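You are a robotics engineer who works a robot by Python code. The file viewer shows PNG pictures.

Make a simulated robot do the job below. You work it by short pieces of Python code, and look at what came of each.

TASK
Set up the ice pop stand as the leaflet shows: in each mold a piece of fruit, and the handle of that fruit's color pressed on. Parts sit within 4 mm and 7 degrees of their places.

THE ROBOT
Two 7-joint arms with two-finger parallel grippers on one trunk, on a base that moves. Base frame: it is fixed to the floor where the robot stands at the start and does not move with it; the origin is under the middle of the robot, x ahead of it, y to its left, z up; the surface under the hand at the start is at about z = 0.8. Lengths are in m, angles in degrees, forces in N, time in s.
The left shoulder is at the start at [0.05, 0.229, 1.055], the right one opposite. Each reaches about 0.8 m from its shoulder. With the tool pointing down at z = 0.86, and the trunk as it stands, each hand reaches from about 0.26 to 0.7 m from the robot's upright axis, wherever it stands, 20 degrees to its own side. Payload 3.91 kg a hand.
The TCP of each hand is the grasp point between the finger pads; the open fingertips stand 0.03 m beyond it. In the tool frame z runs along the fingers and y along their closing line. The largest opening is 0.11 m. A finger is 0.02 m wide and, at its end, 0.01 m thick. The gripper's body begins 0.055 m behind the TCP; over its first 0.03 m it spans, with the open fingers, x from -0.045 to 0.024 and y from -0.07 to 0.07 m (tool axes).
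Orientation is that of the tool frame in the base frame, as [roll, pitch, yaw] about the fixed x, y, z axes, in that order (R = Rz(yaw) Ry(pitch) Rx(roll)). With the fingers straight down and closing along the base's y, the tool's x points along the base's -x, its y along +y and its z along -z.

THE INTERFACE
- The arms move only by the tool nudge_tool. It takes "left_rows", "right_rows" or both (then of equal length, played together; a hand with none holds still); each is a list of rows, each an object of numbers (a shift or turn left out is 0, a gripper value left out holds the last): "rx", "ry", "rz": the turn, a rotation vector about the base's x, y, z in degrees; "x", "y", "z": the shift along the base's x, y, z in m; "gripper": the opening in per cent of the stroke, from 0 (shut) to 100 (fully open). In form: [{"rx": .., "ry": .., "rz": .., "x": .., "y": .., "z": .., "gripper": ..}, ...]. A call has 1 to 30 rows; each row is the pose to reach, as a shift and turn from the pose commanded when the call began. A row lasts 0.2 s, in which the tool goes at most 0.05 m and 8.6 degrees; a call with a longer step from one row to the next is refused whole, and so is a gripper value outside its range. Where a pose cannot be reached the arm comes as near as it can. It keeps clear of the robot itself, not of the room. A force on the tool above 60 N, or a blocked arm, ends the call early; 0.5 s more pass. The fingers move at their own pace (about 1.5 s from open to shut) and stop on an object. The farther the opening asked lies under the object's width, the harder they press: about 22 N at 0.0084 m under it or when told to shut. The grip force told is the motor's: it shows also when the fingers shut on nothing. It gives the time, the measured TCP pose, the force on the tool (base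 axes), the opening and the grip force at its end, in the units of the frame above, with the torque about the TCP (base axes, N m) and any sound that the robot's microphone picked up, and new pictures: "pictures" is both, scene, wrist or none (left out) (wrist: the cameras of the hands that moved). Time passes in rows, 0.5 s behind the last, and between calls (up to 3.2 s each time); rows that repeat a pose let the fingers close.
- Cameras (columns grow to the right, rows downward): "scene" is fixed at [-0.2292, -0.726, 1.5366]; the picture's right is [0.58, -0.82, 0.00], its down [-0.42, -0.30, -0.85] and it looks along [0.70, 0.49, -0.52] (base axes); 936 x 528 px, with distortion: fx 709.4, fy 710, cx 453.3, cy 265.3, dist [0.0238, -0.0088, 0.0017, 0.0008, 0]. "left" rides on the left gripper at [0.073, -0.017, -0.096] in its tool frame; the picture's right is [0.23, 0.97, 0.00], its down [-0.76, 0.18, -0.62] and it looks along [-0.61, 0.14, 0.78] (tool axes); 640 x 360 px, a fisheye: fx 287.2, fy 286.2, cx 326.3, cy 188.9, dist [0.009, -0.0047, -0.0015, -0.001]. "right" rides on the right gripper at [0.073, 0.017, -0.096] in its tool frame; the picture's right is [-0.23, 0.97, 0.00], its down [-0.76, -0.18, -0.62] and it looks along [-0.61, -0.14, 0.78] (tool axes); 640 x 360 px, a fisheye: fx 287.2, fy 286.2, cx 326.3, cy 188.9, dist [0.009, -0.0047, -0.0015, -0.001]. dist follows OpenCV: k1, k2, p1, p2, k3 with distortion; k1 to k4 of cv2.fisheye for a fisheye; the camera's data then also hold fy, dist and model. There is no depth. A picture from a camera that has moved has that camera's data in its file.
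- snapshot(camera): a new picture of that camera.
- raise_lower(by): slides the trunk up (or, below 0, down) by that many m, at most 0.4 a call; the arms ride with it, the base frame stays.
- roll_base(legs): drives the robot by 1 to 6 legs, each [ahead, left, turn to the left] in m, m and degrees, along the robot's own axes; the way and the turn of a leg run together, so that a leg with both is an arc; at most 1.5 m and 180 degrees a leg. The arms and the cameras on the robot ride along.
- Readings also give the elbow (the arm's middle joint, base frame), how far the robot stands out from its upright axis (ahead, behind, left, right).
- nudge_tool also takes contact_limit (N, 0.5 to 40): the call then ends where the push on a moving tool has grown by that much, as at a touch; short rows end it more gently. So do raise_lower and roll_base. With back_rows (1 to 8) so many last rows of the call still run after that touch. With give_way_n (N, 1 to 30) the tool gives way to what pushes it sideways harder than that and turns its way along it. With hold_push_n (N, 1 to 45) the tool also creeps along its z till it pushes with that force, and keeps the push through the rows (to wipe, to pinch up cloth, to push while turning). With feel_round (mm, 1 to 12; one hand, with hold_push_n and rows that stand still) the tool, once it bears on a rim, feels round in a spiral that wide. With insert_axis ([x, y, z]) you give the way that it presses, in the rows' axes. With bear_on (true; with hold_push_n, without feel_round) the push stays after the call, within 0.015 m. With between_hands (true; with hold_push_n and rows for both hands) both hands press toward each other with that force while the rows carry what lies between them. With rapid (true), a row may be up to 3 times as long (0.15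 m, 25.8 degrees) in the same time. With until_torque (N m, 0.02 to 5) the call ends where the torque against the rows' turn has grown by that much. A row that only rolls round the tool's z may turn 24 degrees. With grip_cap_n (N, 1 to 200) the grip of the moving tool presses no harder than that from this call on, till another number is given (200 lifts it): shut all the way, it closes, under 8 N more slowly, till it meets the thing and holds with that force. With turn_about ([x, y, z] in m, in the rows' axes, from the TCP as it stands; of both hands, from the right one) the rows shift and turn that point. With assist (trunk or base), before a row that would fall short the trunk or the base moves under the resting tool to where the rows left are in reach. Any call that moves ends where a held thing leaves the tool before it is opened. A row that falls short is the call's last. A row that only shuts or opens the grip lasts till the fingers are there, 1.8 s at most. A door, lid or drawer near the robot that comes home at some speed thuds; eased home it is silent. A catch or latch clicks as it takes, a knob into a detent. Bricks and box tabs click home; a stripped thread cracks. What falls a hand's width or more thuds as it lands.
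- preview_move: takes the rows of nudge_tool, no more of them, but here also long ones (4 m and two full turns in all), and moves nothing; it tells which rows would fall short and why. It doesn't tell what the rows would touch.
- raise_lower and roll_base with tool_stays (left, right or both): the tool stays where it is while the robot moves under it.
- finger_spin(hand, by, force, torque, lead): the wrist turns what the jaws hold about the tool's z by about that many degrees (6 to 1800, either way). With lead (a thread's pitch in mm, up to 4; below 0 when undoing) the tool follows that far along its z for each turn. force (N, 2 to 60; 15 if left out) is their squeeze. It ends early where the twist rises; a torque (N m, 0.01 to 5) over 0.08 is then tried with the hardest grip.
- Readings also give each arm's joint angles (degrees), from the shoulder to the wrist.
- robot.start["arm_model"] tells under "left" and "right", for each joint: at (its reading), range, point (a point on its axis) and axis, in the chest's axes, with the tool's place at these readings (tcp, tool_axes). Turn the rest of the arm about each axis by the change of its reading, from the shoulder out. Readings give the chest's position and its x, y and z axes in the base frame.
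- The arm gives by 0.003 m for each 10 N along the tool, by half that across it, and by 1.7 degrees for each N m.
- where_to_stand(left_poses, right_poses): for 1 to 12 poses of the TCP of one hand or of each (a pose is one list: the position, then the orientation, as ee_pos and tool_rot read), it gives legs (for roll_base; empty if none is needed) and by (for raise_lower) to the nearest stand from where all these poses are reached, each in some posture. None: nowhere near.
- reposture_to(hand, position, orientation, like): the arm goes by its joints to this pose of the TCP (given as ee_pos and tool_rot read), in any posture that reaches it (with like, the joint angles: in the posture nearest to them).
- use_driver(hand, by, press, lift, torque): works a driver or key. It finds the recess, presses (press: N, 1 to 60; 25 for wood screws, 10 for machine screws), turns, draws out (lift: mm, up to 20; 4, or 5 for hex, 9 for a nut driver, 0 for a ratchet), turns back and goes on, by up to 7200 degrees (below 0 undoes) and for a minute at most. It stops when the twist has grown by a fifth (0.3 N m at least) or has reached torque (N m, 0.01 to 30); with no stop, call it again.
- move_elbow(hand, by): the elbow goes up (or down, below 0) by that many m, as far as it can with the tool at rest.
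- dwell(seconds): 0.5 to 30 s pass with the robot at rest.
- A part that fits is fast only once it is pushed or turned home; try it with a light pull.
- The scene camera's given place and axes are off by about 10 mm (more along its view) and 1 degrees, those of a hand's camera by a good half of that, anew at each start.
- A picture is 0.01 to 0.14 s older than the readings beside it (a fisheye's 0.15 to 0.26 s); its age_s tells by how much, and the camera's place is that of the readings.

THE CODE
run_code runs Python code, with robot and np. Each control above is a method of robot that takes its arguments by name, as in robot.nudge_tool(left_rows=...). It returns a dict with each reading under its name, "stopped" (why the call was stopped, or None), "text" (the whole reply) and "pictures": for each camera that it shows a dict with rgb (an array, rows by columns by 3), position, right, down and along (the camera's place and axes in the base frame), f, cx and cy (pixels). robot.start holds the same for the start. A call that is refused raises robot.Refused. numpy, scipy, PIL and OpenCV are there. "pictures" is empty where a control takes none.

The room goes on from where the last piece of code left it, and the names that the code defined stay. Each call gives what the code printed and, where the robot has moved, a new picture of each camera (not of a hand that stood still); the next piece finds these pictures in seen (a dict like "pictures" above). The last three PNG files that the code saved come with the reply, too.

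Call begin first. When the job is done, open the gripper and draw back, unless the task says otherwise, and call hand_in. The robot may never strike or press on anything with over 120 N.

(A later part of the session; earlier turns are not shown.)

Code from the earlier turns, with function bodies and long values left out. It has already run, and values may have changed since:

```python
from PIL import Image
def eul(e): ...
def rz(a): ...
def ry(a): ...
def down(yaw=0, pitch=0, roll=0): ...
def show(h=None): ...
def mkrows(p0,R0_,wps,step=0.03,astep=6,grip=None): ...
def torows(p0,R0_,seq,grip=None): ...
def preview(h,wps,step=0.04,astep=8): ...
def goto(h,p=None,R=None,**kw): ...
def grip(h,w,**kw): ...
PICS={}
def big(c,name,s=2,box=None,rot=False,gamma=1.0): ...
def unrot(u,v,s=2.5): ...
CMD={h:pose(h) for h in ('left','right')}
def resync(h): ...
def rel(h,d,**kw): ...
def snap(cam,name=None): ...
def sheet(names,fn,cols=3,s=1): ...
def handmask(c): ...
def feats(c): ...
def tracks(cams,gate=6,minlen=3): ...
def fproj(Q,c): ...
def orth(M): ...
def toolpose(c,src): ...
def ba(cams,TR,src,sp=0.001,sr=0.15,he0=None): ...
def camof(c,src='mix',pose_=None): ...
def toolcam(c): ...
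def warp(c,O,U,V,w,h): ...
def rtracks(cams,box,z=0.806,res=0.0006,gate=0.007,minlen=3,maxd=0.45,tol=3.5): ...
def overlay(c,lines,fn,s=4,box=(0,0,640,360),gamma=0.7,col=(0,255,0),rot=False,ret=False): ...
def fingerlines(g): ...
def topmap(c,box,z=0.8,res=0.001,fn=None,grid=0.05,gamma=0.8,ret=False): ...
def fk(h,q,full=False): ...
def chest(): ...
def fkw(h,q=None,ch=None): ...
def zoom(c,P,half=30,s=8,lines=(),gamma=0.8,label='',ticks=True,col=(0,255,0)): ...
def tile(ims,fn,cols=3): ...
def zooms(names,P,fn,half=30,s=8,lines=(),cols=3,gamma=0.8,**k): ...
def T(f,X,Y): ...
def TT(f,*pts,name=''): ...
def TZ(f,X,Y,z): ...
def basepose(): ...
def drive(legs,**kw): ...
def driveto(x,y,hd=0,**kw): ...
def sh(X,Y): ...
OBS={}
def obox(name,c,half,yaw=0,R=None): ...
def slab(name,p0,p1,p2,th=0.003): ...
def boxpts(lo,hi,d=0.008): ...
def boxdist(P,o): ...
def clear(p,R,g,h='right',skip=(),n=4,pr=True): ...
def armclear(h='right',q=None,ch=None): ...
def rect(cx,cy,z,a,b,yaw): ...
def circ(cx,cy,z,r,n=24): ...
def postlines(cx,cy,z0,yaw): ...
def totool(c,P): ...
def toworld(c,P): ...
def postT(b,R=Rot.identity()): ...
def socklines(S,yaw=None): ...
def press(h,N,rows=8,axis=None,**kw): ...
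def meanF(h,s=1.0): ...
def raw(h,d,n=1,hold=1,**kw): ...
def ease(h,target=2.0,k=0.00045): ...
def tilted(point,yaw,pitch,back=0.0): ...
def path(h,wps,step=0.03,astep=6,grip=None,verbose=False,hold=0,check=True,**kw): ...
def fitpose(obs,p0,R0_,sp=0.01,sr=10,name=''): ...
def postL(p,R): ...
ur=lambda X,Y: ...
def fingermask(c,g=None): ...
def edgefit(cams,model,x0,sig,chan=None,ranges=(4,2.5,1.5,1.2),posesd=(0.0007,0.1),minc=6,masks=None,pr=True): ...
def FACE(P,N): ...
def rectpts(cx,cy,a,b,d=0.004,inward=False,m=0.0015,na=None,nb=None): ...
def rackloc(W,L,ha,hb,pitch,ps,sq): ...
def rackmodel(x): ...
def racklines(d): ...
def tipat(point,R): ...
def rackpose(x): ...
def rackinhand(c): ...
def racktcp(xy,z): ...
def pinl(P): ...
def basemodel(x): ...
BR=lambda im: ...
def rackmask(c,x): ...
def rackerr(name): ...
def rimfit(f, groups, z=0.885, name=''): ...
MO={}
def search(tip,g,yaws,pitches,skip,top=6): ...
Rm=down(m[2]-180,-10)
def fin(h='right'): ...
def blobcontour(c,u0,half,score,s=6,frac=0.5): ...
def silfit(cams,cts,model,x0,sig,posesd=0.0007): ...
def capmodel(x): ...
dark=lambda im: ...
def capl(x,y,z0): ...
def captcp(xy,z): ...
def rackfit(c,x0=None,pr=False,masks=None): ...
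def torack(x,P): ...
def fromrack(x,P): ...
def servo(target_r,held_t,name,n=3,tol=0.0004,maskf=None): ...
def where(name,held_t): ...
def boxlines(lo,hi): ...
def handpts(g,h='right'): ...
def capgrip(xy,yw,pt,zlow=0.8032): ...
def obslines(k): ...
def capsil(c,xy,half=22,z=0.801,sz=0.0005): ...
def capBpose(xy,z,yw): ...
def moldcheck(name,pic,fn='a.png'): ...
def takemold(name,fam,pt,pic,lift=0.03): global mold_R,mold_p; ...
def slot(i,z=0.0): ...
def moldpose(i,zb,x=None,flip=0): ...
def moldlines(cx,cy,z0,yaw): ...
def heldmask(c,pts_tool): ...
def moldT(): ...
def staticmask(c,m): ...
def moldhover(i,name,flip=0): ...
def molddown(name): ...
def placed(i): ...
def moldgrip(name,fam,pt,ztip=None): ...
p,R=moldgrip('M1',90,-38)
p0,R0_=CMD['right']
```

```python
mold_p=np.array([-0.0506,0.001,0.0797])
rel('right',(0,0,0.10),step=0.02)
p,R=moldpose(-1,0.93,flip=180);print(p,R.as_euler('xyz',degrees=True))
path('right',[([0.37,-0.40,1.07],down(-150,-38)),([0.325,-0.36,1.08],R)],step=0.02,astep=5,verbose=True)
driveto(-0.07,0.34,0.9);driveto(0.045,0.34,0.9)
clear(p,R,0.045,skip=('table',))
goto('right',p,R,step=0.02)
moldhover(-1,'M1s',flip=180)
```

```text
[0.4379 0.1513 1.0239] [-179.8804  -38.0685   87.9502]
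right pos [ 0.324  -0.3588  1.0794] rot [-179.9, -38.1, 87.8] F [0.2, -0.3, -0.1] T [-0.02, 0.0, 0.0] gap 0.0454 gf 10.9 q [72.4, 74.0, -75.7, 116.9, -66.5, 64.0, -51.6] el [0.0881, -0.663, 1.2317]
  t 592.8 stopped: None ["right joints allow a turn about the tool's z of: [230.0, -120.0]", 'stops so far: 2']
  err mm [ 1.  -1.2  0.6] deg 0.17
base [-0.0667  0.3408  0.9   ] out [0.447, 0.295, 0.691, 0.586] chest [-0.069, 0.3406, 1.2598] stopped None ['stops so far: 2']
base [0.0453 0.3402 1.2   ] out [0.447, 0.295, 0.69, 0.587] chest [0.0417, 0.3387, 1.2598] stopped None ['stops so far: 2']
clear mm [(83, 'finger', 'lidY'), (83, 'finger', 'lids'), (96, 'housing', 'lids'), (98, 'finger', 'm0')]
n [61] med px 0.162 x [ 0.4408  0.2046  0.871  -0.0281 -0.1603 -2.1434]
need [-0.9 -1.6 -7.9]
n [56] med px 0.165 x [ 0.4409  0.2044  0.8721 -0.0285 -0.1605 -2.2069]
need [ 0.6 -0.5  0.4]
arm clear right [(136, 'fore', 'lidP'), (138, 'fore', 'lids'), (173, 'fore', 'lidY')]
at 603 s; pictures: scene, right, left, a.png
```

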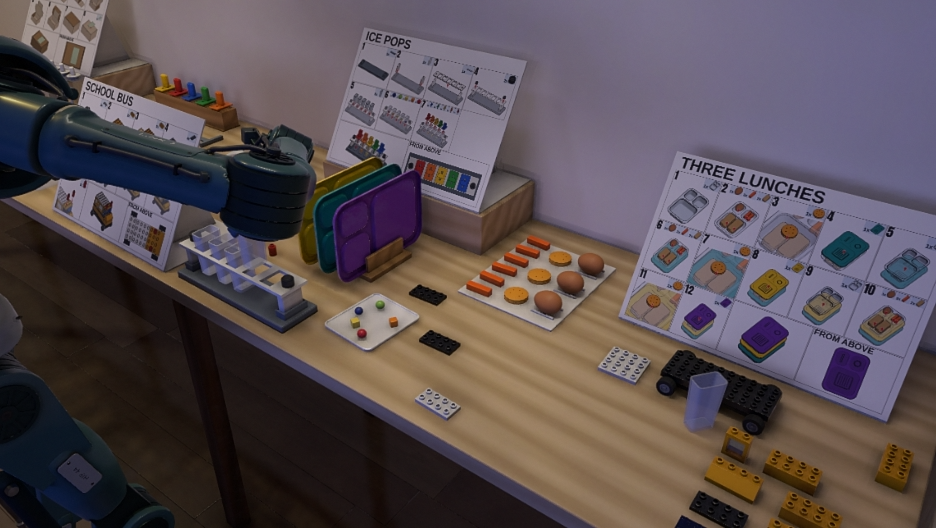

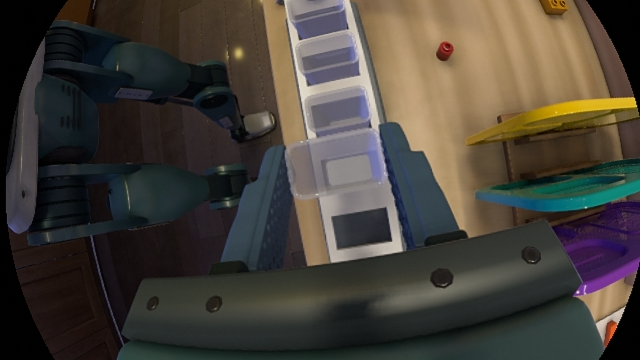

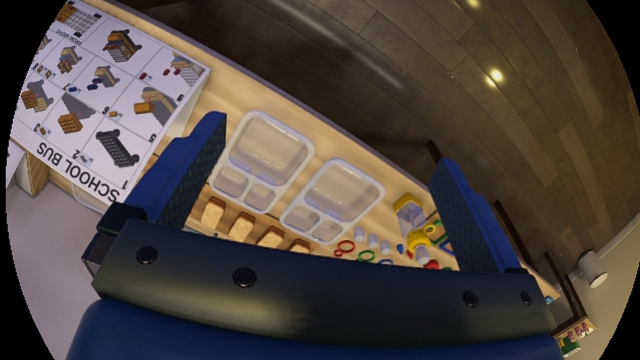

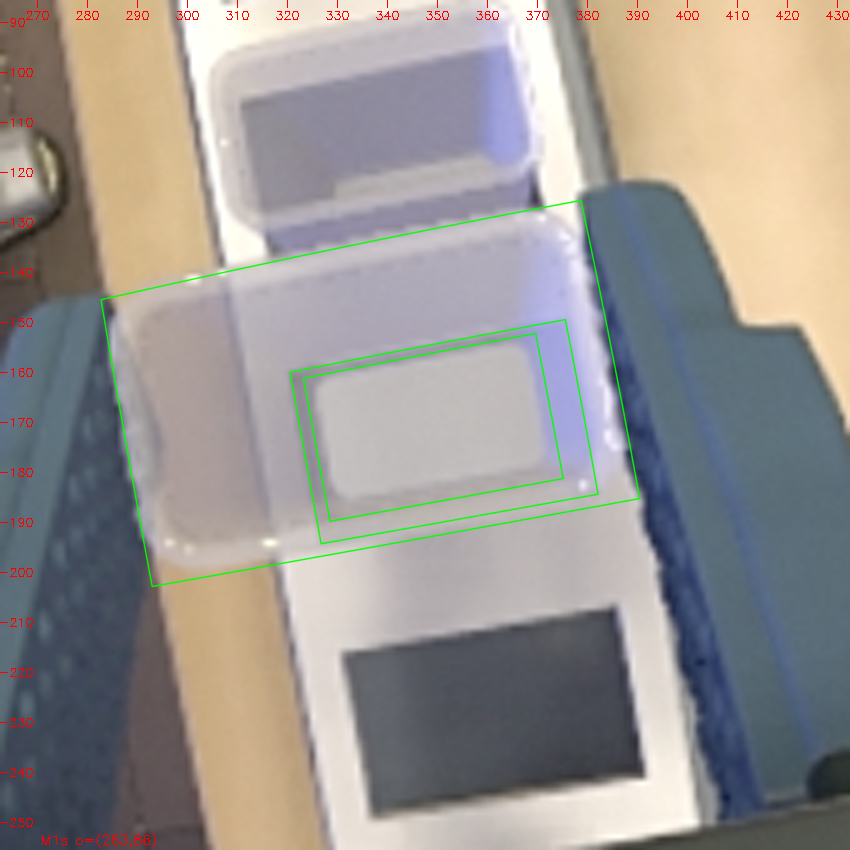

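```python
rel('right',(0.0003,-0.0003,0),hold=1)
c=molddown('M1d')
b=toworld(c,mold_p)
if b[2]<0.8195:
    grip('right',0.058); rel('right',(0,-0.01,0.05)); placed(-1)
zooms(['E0','C11','H3','N4'],(0.585,-0.59,0.86),'b.png',half=(40,40),s=7,cols=2)
```

```text
right pos [0.4374 0.1502 0.9099] rot [-179.8, -37.8, 87.9] F [0.1, -0.5, 0.1] T [0.0, -0.01, -0.03] gap 0.0454 gf 10.6 q [55.8, 63.7, -85.5, 105.7, -77.1, 44.8, -61.5] el [0.2282, -0.1585, 1.1722]
  t 608.8 stopped: stopped in row 9 (right hand): the force on the tool changed by as much as was asked; the commanded pose now lies on the row's line, as far along as the tool got ["right joints allow a turn about the tool's z of: [240.0, -110.0]", 'stops so far: 2', "stopped in row 9 (right hand): the force on the tool changed by as much as was asked; the commanded pose now lies on the row's line, as far along as the tool got"]
  err mm [-0.1 -0.8 -5.9] deg 0.28
right pos [0.4374 0.1502 0.9099] rot [-179.8, -37.8, 87.9] F [0.1, -0.5, 0.1] T [0.0, -0.01, -0.03] gap 0.0454 gf 10.6 q [55.8, 63.7, -85.5, 105.7, -77.1, 44.8, -61.5] el [0.2282, -0.1585, 1.1722]
  t 608.8 stopped: stopped in row 9 (right hand): the force on the tool changed by as much as was asked; the commanded pose now lies on the row's line, as far along as the tool got ["right joints allow a turn about the tool's z of: [240.0, -110.0]", 'stops so far: 2', "stopped in row 9 (right hand): the force on the tool changed by as much as was asked; the commanded pose now lies on the row's line, as far along as the tool got"]
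bottom [0.4384 0.1597 0.8163] in rack [-0.0008 -0.0465 -0.0553]
right pos [0.4374 0.1502 0.9099] rot [-179.8, -37.8, 87.9] F [-0.7, -0.3, 0.4] T [-0.01, -0.03, 0.04] gap 0.0583 gf 0.1 q [55.8, 63.7, -85.5, 105.7, -77.1, 44.8, -61.5] el [0.2282, -0.1585, 1.1722]
  t 609.6 stopped: None ["right joints allow a turn about the tool's z of: [240.0, -110.0]", 'stops so far: 2']
at 610 s; pictures: scene, right, b.png
```

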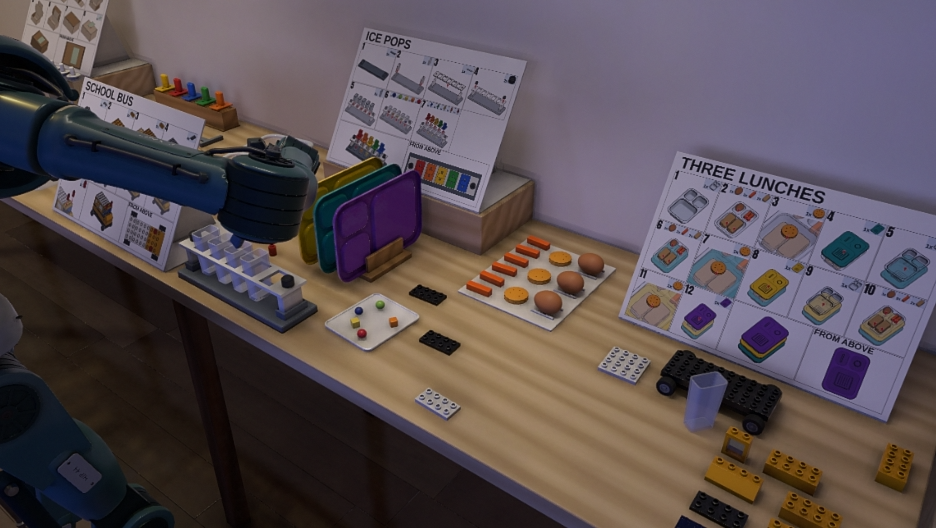

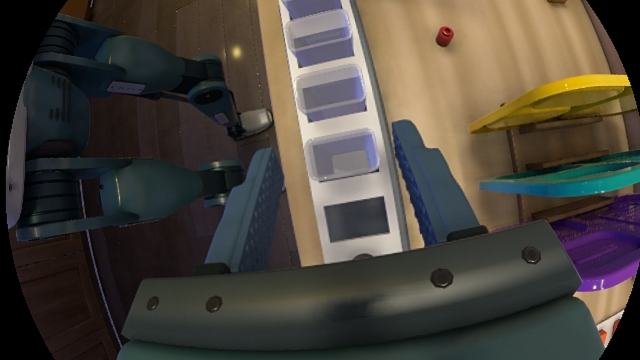

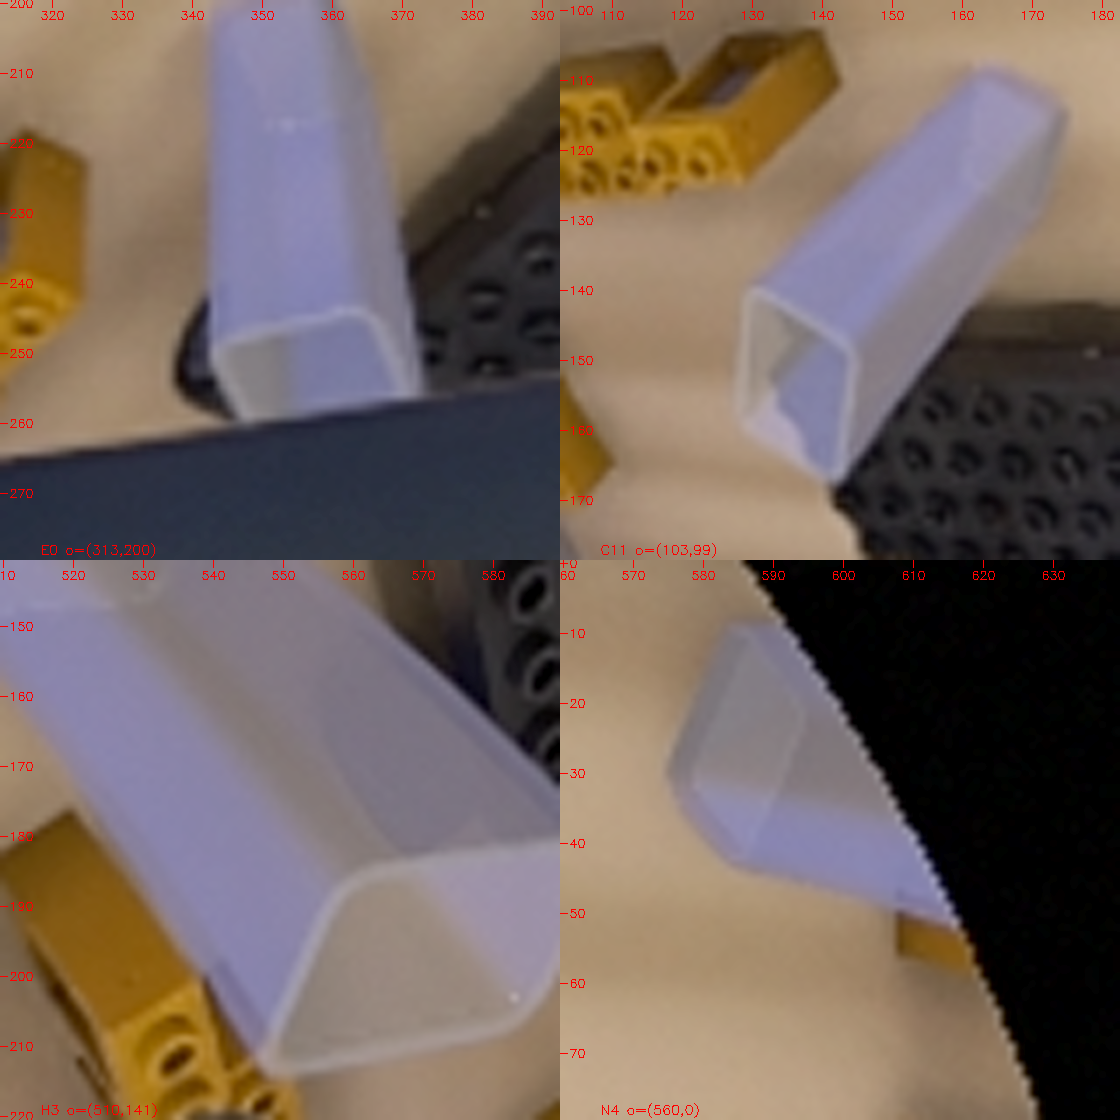

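```python
MO['M2']=rimfit('b',[[(745,282),(860,345),(843,492),(735,425)]],z=0.886);print(MO['M2'])
for fam in (90,-90):
    p,R=moldgrip('M2',fam,-38);print(fam,p,R.as_euler('xyz',degrees=True));clear(p,R,0.06,skip=('M2','table'))
```

```text
[ 0.591  -0.5877  0.886 ] -38.3 [27.5 46.3 27.9 44.1]
[  0.591   -0.5877 -38.3403]
90 [ 0.597  -0.5808  0.8956] [ 180.      -38.     -128.3403]
clear mm [(131, 'housing', 'lunchleaf'), (142, 'finger', 'lunchleaf'), (146, 'wrist', 'lunchleaf'), (213, 'camera', 'lunchleaf')]
-90 [ 0.5849 -0.5946  0.8956] [180.     -38.      51.6597]
clear mm [(142, 'finger', 'lunchleaf'), (190, 'housing', 'lunchleaf'), (224, 'camera', 'lunchleaf'), (241, 'wrist', 'lunchleaf')]
at 610 s; pictures: none, as the robot has not moved
```

```python
print({k:OBS[k] for k in ('vend','wall','lunchleaf')})
rel('right',(0,-0.01,0.13))
p,R=moldgrip('M2',-90,-38)
driveto(0.045,-0.15,0.9);driveto(0.11,-0.15,0.9)
goto('right',p+[0,0,0.15],R,grip=0.06/0.11*100,verbose=True)
goto('right',p+[0,0,0.05],R,hold=3);armclear()
snap('right','M2h');moldcheck('M2','M2h')
```

```text
{'vend': (array([0.8 , 1.36, 0.87]), array([0.035, 0.08 , 0.07 ]), Rotation.from_matrix(array([[ 0.9993,  0.0384,  0.    ],
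                            [-0.0384,  0.9993, -0.    ],
                            [-0.    ,  0.    ,  1.    ]]))), 'wall': (array([1.542, 1.2  , 1.2  ]), array([0.5, 3. , 1.2]), Rotation.from_matrix(array([[ 0.9993,  0.0384,  0.    ],
                            [-0.0384,  0.9993, -0.    ],
                            [-0.    ,  0.    ,  1.    ]]))), 'lunchleaf': (array([ 0.834 , -0.6081,  0.936 ]), array([0.2152, 0.1548, 0.003 ]), Rotation.from_matrix(array([[-0.0395,  0.5005, -0.8648],
                            [-0.9992, -0.0198,  0.0342],
                            [-0.    ,  0.8655,  0.5009]])))}
base [ 0.0424 -0.1541  1.    ] out [0.448, 0.295, 0.691, 0.586] chest [0.0393, -0.153, 1.2587] stopped None ['stops so far: 2']
base [ 0.1035 -0.15    0.7   ] out [0.447, 0.295, 0.691, 0.587] chest [0.1063, -0.1499, 1.2594] stopped None ['stops so far: 2']
right pos [ 0.5849 -0.594   1.0441] rot [-179.6, -38.3, 51.5] F [0.4, 0.4, -0.9] T [-0.01, -0.02, -0.03] gap 0.0605 gf 0.0 q [61.9, 83.3, -70.7, 85.9, -59.2, 58.5, -60.7] el [0.2176, -0.6843, 1.2422]
  t 620.6 stopped: None ["right joints allow a turn about the tool's z of: [230.0, -110.0]", 'stops so far: 2']
  err mm [-0.  -0.6  1.5] deg 0.44
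arm clear right [(169, 'fore', 'M2'), (236, 'fore', 'table'), (294, 'fore', 'lunchleaf')]
at 622 s; pictures: scene, right, left, a.png
```

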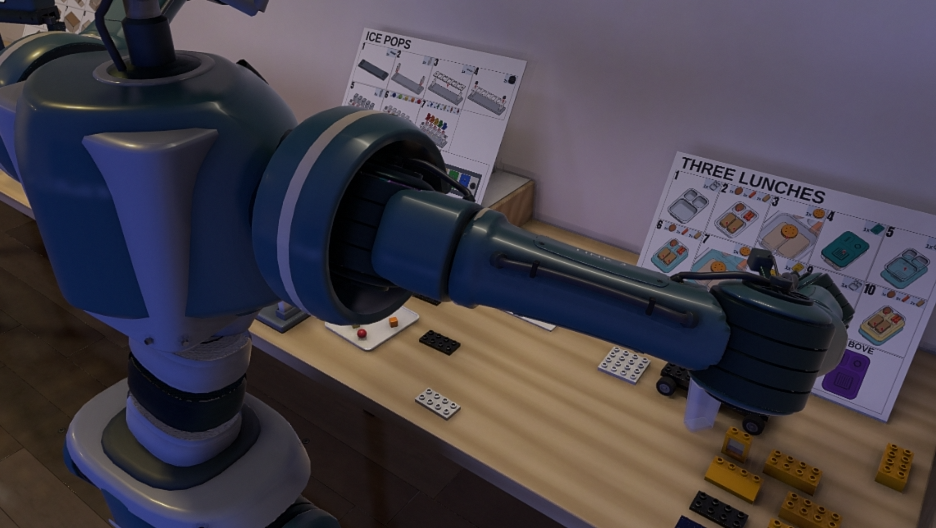

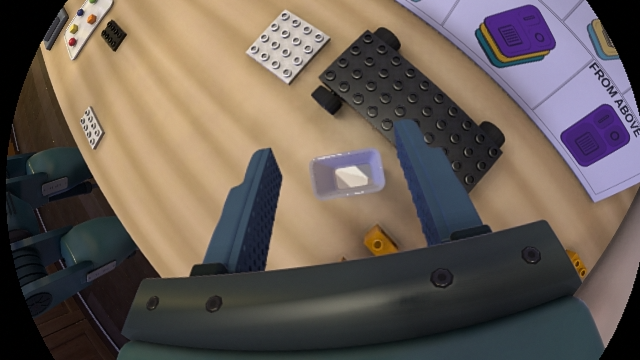

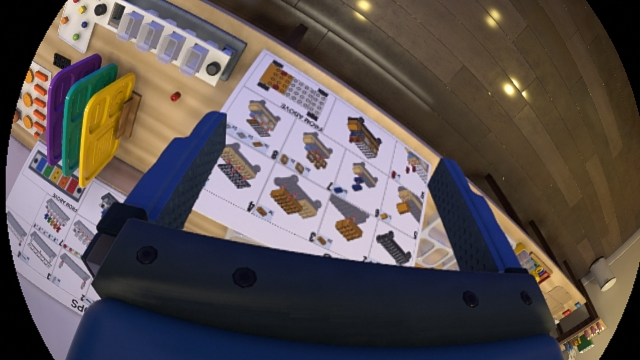

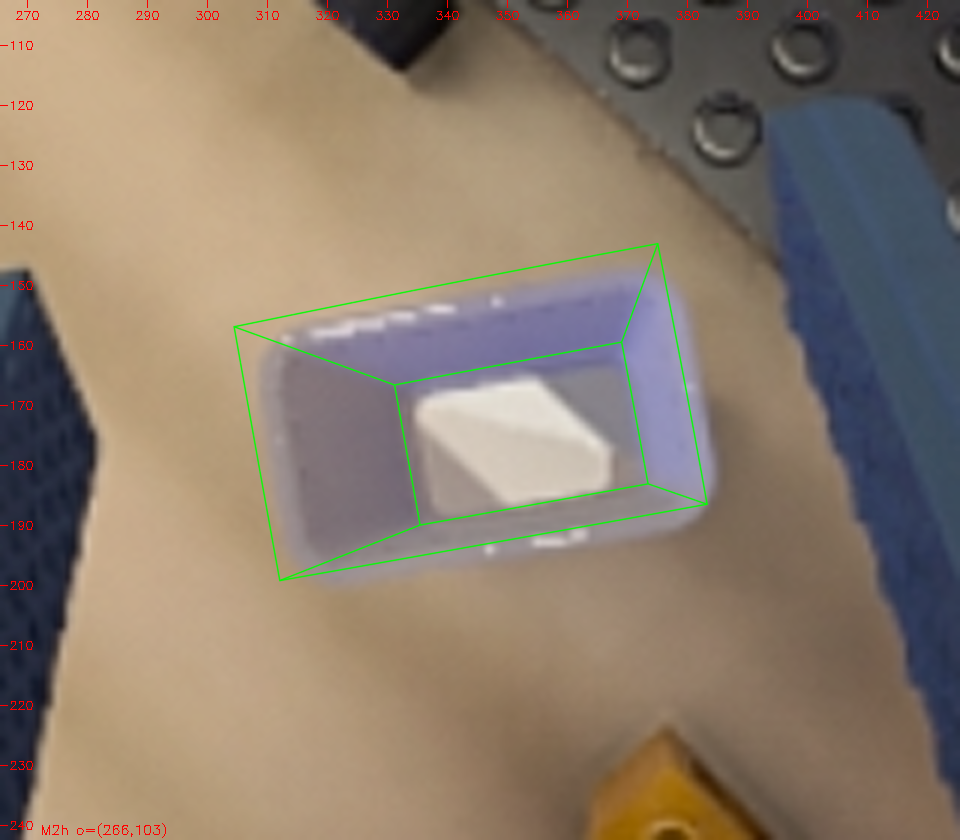

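```python
MO['M2']=rimfit('a',[[(252,340),(672,259),(723,521),(295,598)]],z=0.886);print(MO['M2'])
takemold('M2',-90,-38,'M2h')
```

```text
[ 0.5908 -0.5902  0.886 ] -38.3 [45.  27.6 45.5 27.8]
[  0.5908  -0.5902 -38.307 ]
right pos [ 0.585  -0.5982  0.8959] rot [-179.7, -38.3, 51.6] F [0.5, -0.7, 0.6] T [-0.02, 0.01, -0.02] gap 0.0453 gf 11.2 q [52.4, 73.3, -81.4, 72.3, -47.2, 44.4, -80.5] el [0.2536, -0.6669, 1.193]
  t 625.9 stopped: None ["right joints allow a turn about the tool's z of: [270.0, -90.0]", 'stops so far: 2']
mold bottom in tool [-0.0516  0.0011  0.0804]
right pos [ 0.5841 -0.5978  0.926 ] rot [-179.7, -38.3, 51.6] F [0.9, 0.3, -0.6] T [-0.03, 0.01, -0.02] gap 0.0453 gf 11.1 q [55.2, 76.4, -80.8, 76.5, -50.2, 46.3, -75.9] el [0.2435, -0.6745, 1.2075]
  t 627.8 stopped: None ["right joints allow a turn about the tool's z of: [250.0, -100.0]", 'stops so far: 2']
at 628 s; pictures: scene, right, a.png
```

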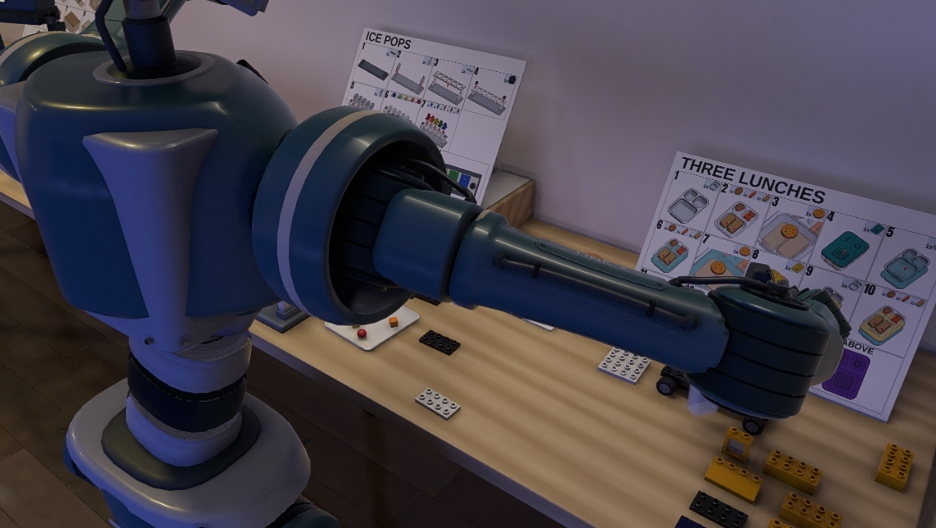

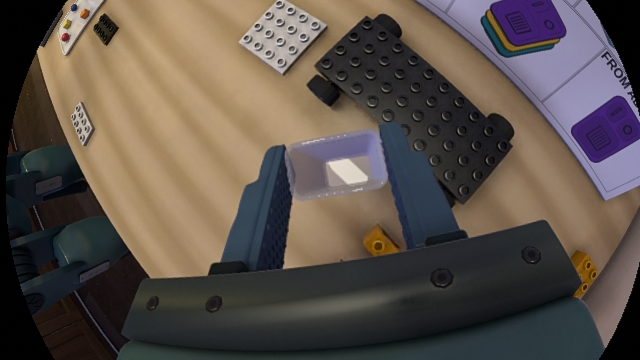

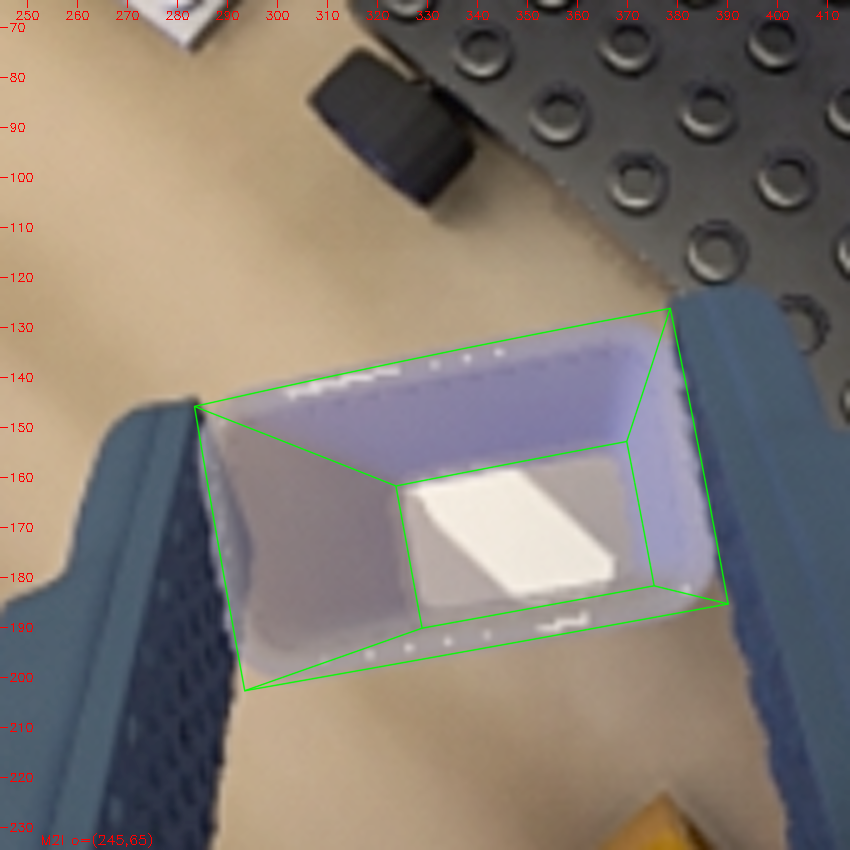

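```python
rel('right',(0,0,0.11),step=0.02)
p,R=moldpose(-2,0.93);print(p,R.as_euler('xyz',degrees=True))
goto('right',[0.49,-0.36,1.08],R,step=0.02,astep=5,verbose=True)
driveto(0.04,-0.15,0.9);driveto(0.045,0.295,0.9)
clear(p,R,0.045,skip=('table',));p2,_=moldpose(-2,0.816);clear(p2,R,0.058,skip=('table',))
goto('right',p,R,step=0.02)
moldhover(-2,'M2s')
```

```text
right pos [ 0.5842 -0.5985  1.0218] rot [-179.9, -38.2, 51.6] F [-1.2, 0.1, -0.3] T [0.02, -0.03, 0.0] gap 0.0155 gf 0.1 q [63.3, 83.1, -75.4, 84.9, -57.8, 56.0, -63.2] el [0.2178, -0.6825, 1.2377]
  t 629.5 stopped: stopped in row 6 (right hand): the held thing left the tool; the commanded pose is now the measured one ["right joints allow a turn about the tool's z of: [230.0, -110.0]", 'stops so far: 2', 'stopped in row 6 (right hand): the held thing left the tool; the commanded pose is now the measured one']
  err mm [-0.5  1.4 14.6] deg 0.22
[0.4364 0.1056 1.0251] [-179.7463  -38.2947   87.909 ]
right pos [ 0.4882 -0.3588  1.08  ] rot [179.7, -38.1, 87.9] F [-0.7, 0.0, -0.1] T [-0.03, -0.01, 0.03] gap 0.0 gf 9.8 q [66.9, 75.5, -69.3, 120.2, -67.9, 64.4, -49.5] el [0.2566, -0.6703, 1.226]
  t 632.7 stopped: None ["right joints allow a turn about the tool's z of: [220.0, -120.0]", 'stops so far: 2']
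  err mm [ 1.8 -1.2  0. ] deg 0.59
base [ 0.0424 -0.1474  0.8   ] out [0.434, 0.295, 0.69, 0.59] chest [0.0405, -0.1508, 1.256] stopped None ['stops so far: 2']
base [0.0447 0.2849 0.5   ] out [0.434, 0.295, 0.692, 0.589] chest [0.0432, 0.2876, 1.256] stopped None ['stops so far: 2']
clear mm [(83, 'finger', 'lids'), (88, 'finger', 'lidP'), (92, 'finger', 'lidY'), (97, 'housing', 'lidP')]
clear mm [(10, 'finger', 'rack'), (16, 'finger', 'm-1'), (19, 'finger', 'postR'), (54, 'housing', 'postR')]
n [40] med px 0.141 x [ 0.4394  0.2048  0.8726 -0.0271 -0.1604 -2.1939]
need [ 0.6 -0.1 -7.2]
n [24] med px 0.089 x [ 0.4406  0.2059  0.8718 -0.0281 -0.1606 -2.2038]
need [-1.3  1.1  0.6]
arm clear right [(150, 'fore', 'lidP'), (154, 'fore', 'lids'), (201, 'fore', 'postR')]
at 642 s; pictures: scene, right, left, a.png
```

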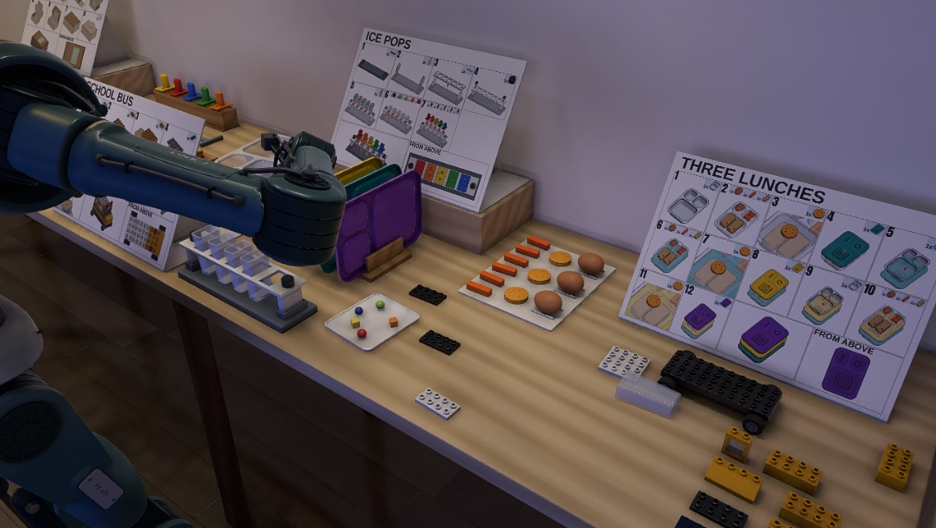

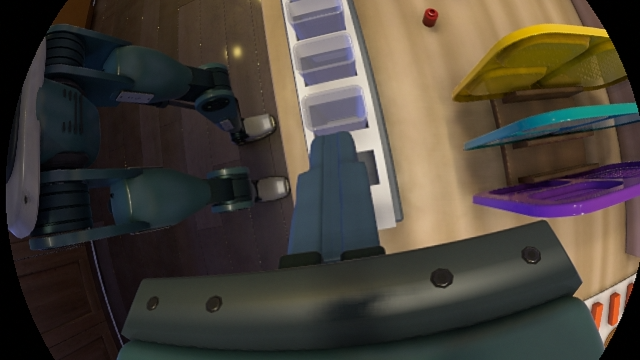

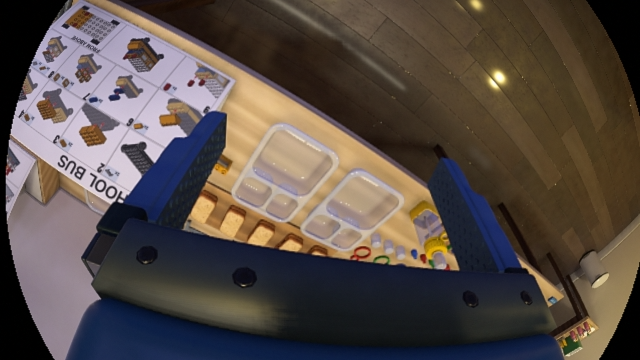

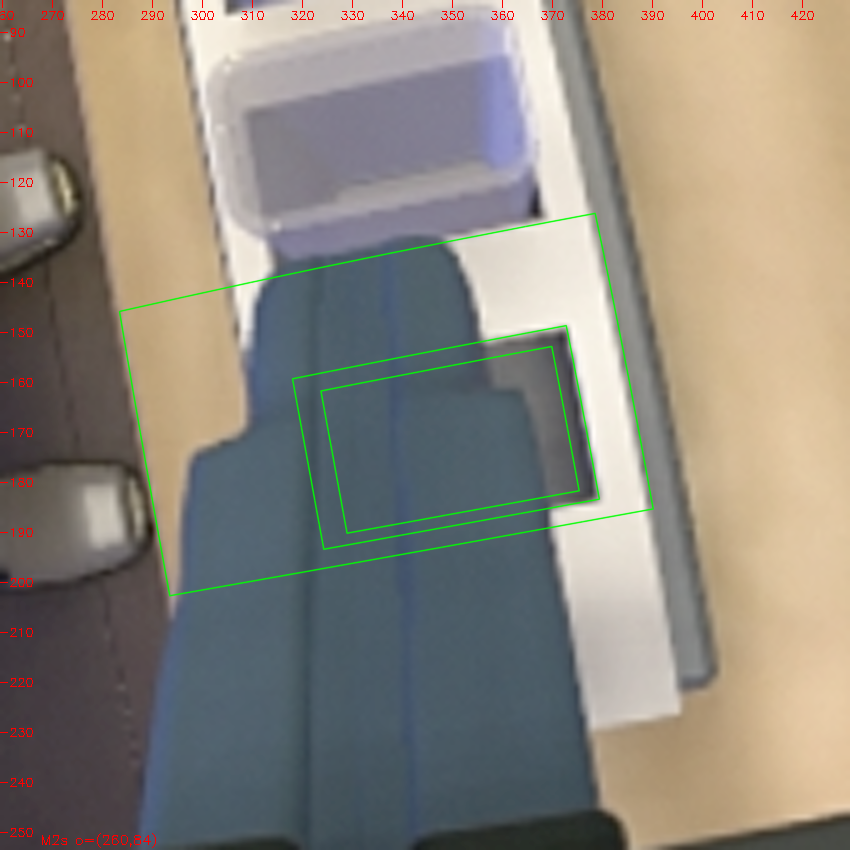

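```python
_path0=path
def path(h,wps,**kw):
    r=_path0(h,wps,**kw)
    if r['stopped'] and 'left the tool' in r['stopped']: raise RuntimeError('LOST: '+r['stopped'])
    return r
sc=seen['scene'];Image.fromarray(sc['rgb'][320:460,570:800]).resize((1150,700),Image.BICUBIC).save('b.png')
rel('right',(0,-0.01,0.10),grip=0.075/0.11*100)
driveto(0.045,-0.12,0.9);driveto(0.09,-0.12,0.9)
goto('right',[0.545,-0.49,0.98],down(-120,-38),hold=3,verbose=True)
c=camof(snap('right','L1'));topmap(c,(0.46,0.74,-0.66,-0.36),z=0.815,res=0.0003,fn='a.png',grid=0.02)
```

```text
base [ 0.0469 -0.1163  0.8   ] out [0.445, 0.295, 0.691, 0.583] chest [0.0459, -0.1153, 1.2564] stopped None ['stops so far: 2']
base [ 0.0882 -0.12    0.7   ] out [0.446, 0.295, 0.691, 0.584] chest [0.0905, -0.1199, 1.2572] stopped None ['stops so far: 2']
right pos [ 0.5431 -0.4897  0.9766] rot [180.0, -38.1, 59.9] F [-0.1, -0.3, 1.6] T [-0.05, 0.01, -0.05] gap 0.0741 gf 0.1 q [51.1, 80.4, -69.3, 95.4, -63.3, 49.2, -61.6] el [0.2031, -0.6509, 1.2168]
  t 650.8 stopped: None ["right joints allow a turn about the tool's z of: [230.0, -110.0]", 'stops so far: 2']
  err mm [ 1.9 -0.3  3.4] deg 0.14
at 651 s; pictures: scene, right, left, b.png, a.png
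```

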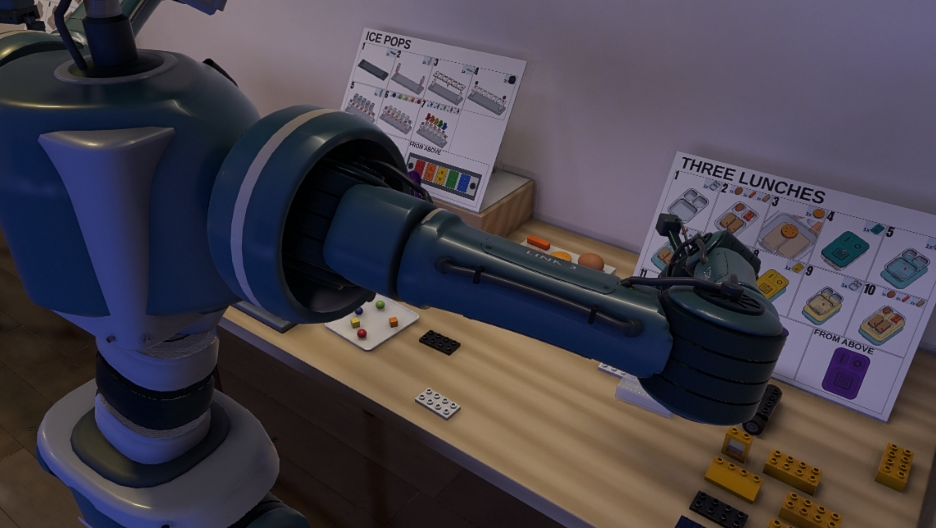

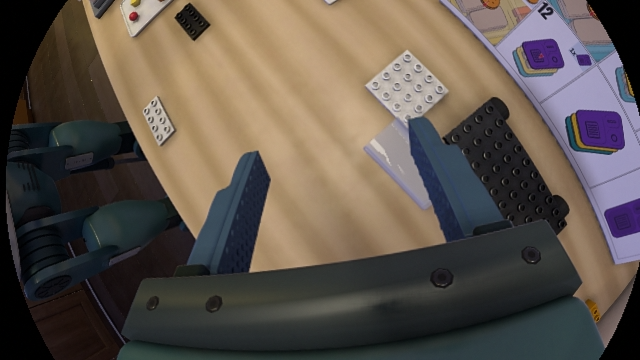

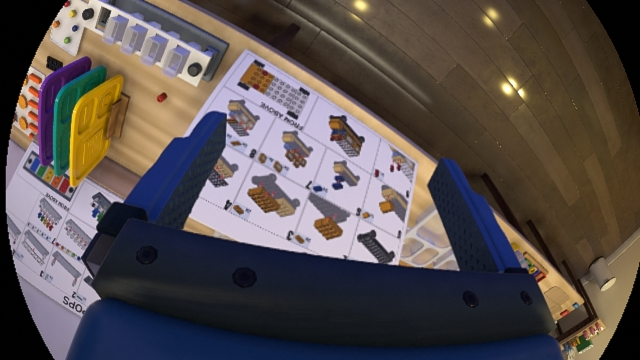

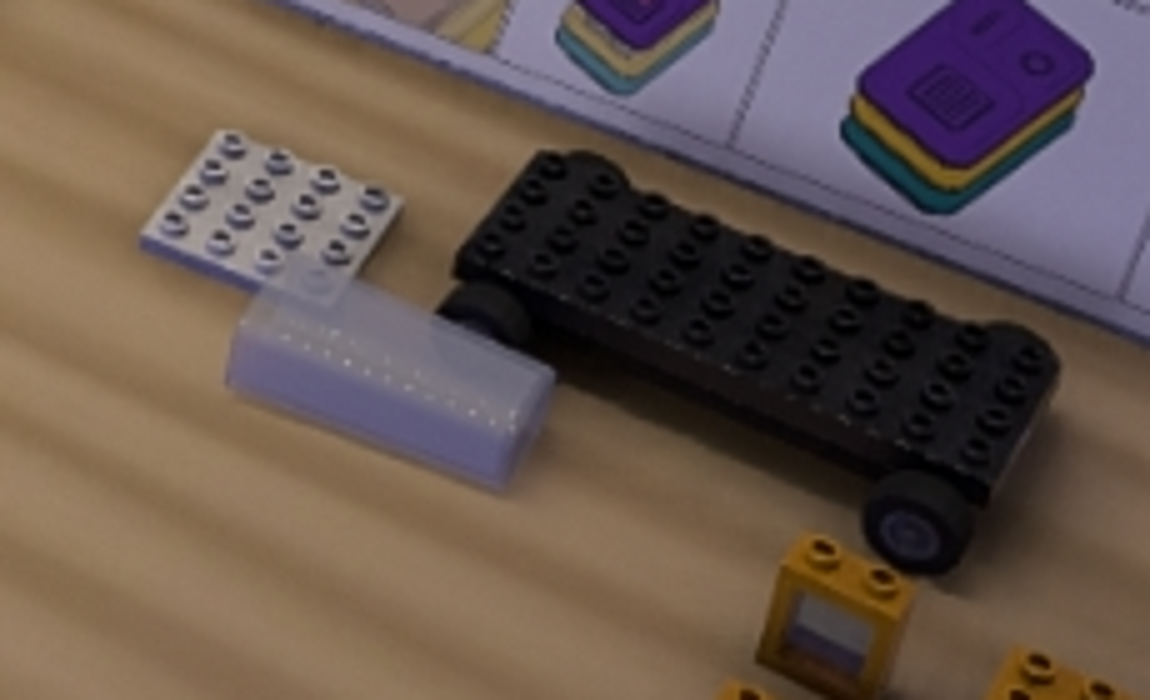

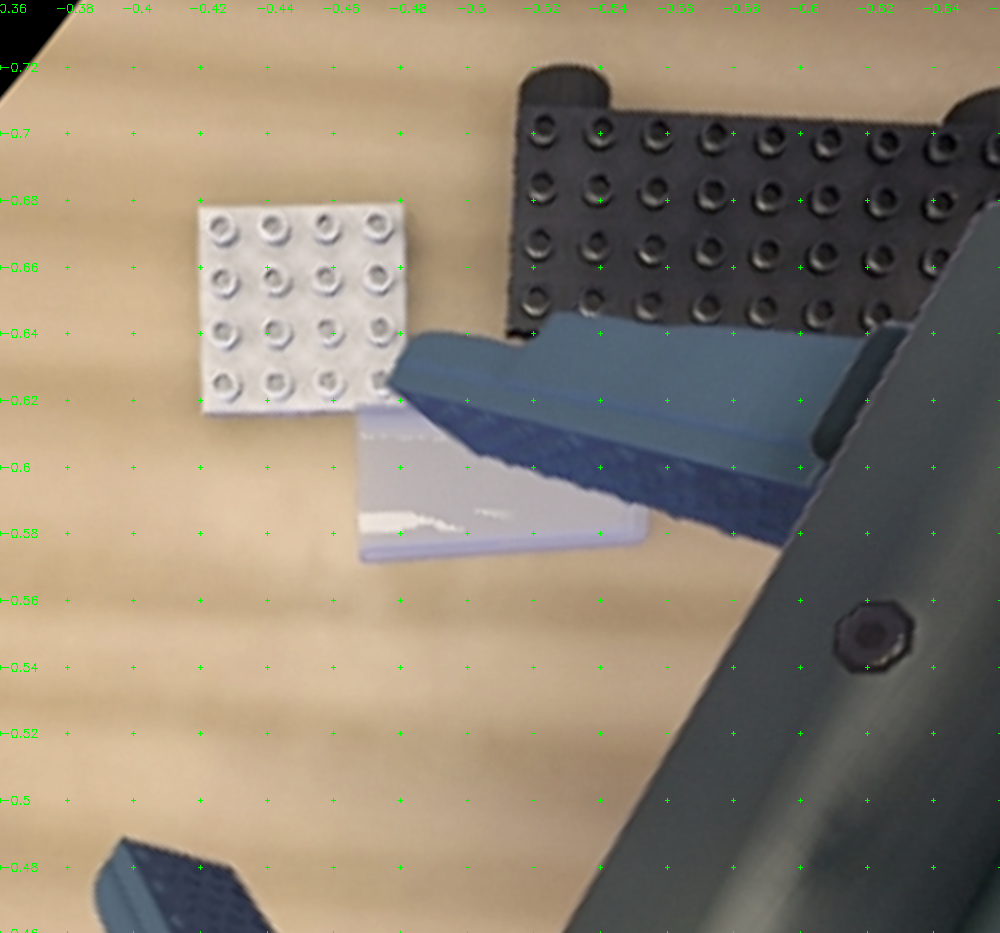

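```python
goto('right',[0.592,-0.515,0.93],down(-90,-38),hold=3,grip=100)
c=camof(snap('right','L2'))
topmap(c,(0.54,0.70,-0.60,-0.41),z=0.827,res=0.0002,fn='a.png',grid=0.01)
a=topmap(camof(PICS['M2h']),(0.58,0.74,-0.70,-0.40),z=0.81,res=0.0005,grid=0.02,ret=True)
b=topmap(camof(PICS['L1']),(0.58,0.74,-0.70,-0.40),z=0.81,res=0.0005,grid=0.02,ret=True)
Image.fromarray(np.vstack([a,b])).save('b.png')
```

```text
at 653 s; pictures: scene, right, a.png, b.png
```

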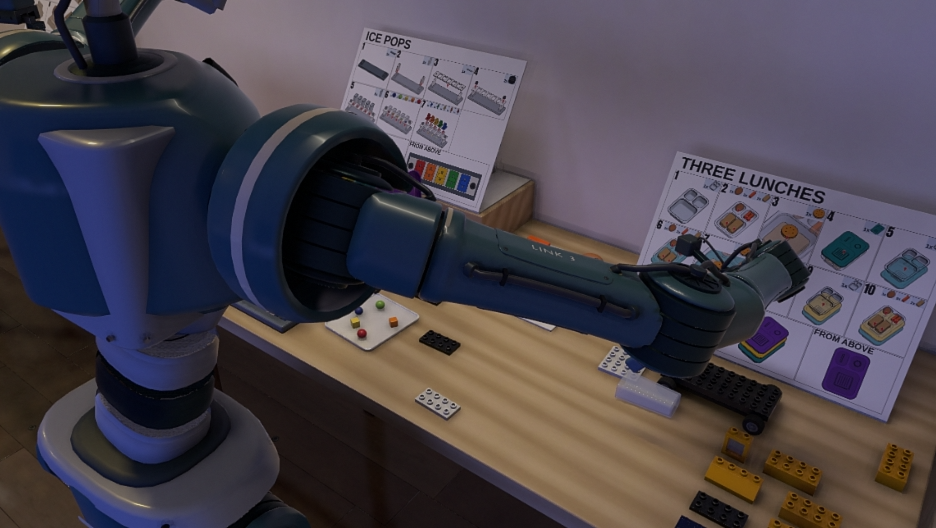

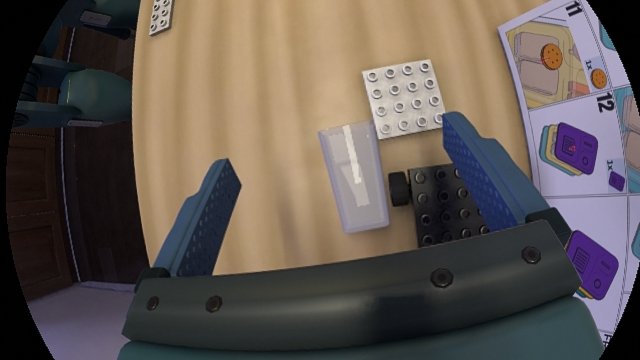

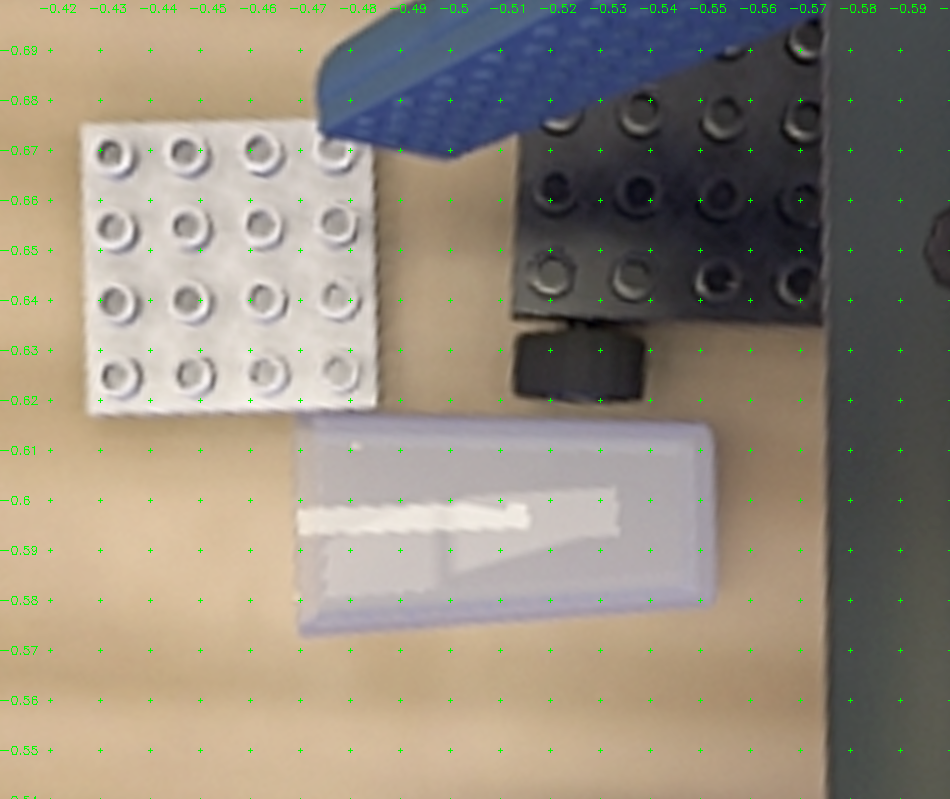

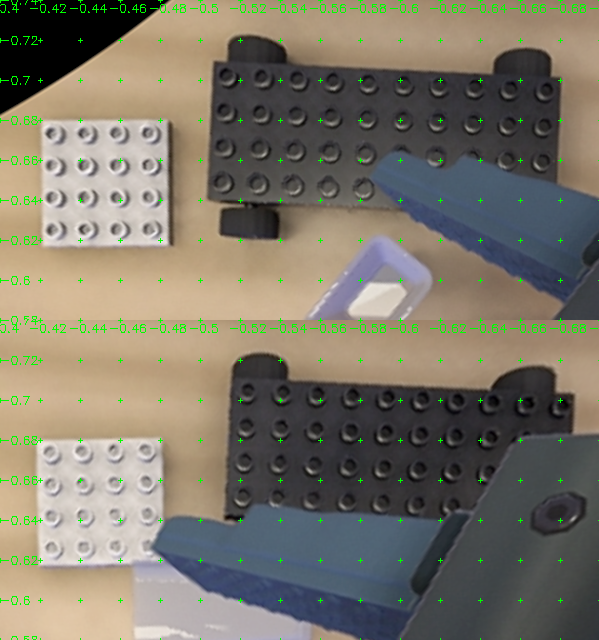

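```python
obox('wplate',(0.649,-0.4505,0.806),(0.032,0.032,0.0055),1.5)
obox('wheel',(0.627,-0.5255,0.815),(0.0075,0.0135,0.0135),0)
obox('chassis',(0.669,-0.592,0.82),(0.033,0.08,0.016),-1.5)
del OBS['M2']
YL=-88.7
RL=down(YL,40);tipL=np.array([0.5959,-0.4965,0.816]);pL=tipat(tipL,RL)-RL.apply([0,0.0005,0])
clear(pL,RL,0.054,n=8);print(OBS['eggs'])
goto('right',[0.58,-0.49,0.99],down(YL,-38),grip=0.054/0.11*100)
goto('right',pL+[0,0,0.14],RL,astep=5,verbose=True);armclear()
goto('right',pL+[0,0,0.05],RL,hold=3,step=0.02);armclear()
c=camof(snap('right','L3'))
Rm=rz(YL)*ry(-90)*rz(90)   # mold frame: z toward the mouth, x along its width
print(Rm.as_matrix().round(2))
Rm=rz(YL)*ry(-(90-1.86))*rz(90);bm=np.array([0.5972,-0.5535,0.8015+0.011])
lines=[Rm.apply(l)+bm for l in moldlines(0,0,0,0)]
zooms(['L3'],bm+[0,0.05,0],'a.png',half=(100,80),s=5,cols=1,lines=lines)
```

```text
Traceback (most recent call last):
  File "code113", line 4, in <module>
    del OBS['M2']
        ~~~^^^^^^
KeyError: 'M2'
at 653 s; pictures: none, as the robot has not moved
```

```python
YL=-88.7
RL=down(YL,40);tipL=np.array([0.5959,-0.4965,0.816]);pL=tipat(tipL,RL)-RL.apply([0,0.0005,0])
clear(pL,RL,0.054,n=8);print(OBS['eggs'])
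goto('right',[0.58,-0.49,0.99],down(YL,-38),grip=0.054/0.11*100)
goto('right',pL+[0,0,0.14],RL,astep=5,verbose=True);armclear()
goto('right',pL+[0,0,0.06],RL,hold=3,step=0.02);armclear()
c=camof(snap('right','L3'))
Rm=rz(YL)*ry(-(90-1.86))*rz(90);bm=np.array([0.5972,-0.5535,0.8015+0.011]);print(Rm.as_matrix().round(2))
lines=[Rm.apply(l)+bm for l in moldlines(0,0,0,0)]
zooms(['L3'],bm+[0,0.05,0],'a.png',half=(100,80),s=5,cols=1,lines=lines)
```

```text
clear mm [(3, 'finger', 'wplate'), (8, 'finger', 'table'), (8, 'finger', 'wheel'), (9, 'finger', 'chassis'), (46, 'camera', 'table'), (54, 'housing', 'wplate'), (57, 'camera', 'eggs'), (64, 'housing', 'table')]
(array([ 0.77 , -0.275,  0.825]), array([0.09 , 0.03 , 0.025]), Rotation.from_matrix(array([[ 0.9994,  0.0349,  0.    ],
                            [-0.0349,  0.9994, -0.    ],
                            [-0.    ,  0.    ,  1.    ]])))
right pos [ 0.5928 -0.4769  0.9796] rot [179.8, 40.4, 91.1] F [-0.3, 0.0, -0.8] T [0.03, 0.01, 0.01] gap 0.0535 gf 0.0 q [77.3, 44.0, -95.6, 87.4, -127.4, 104.1, -45.3] el [0.3723, -0.5469, 1.2056]
  t 657.5 stopped: None ["right joints allow a turn about the tool's z of: [230.0, -130.0]", 'stops so far: 2']
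  err mm [ 2.2 -0.3 -0.6] deg 0.43
arm clear right [(239, 'fore', 'eggs'), (257, 'fore', 'lunchleaf'), (267, 'fore', 'wplate')]
arm clear right [(165, 'fore', 'eggs'), (188, 'fore', 'table'), (189, 'fore', 'wplate')]
[[ 1.   -0.   -0.02]
 [ 0.02  0.03  1.  ]
 [ 0.   -1.    0.03]]
at 659 s; pictures: scene, right, a.png
```

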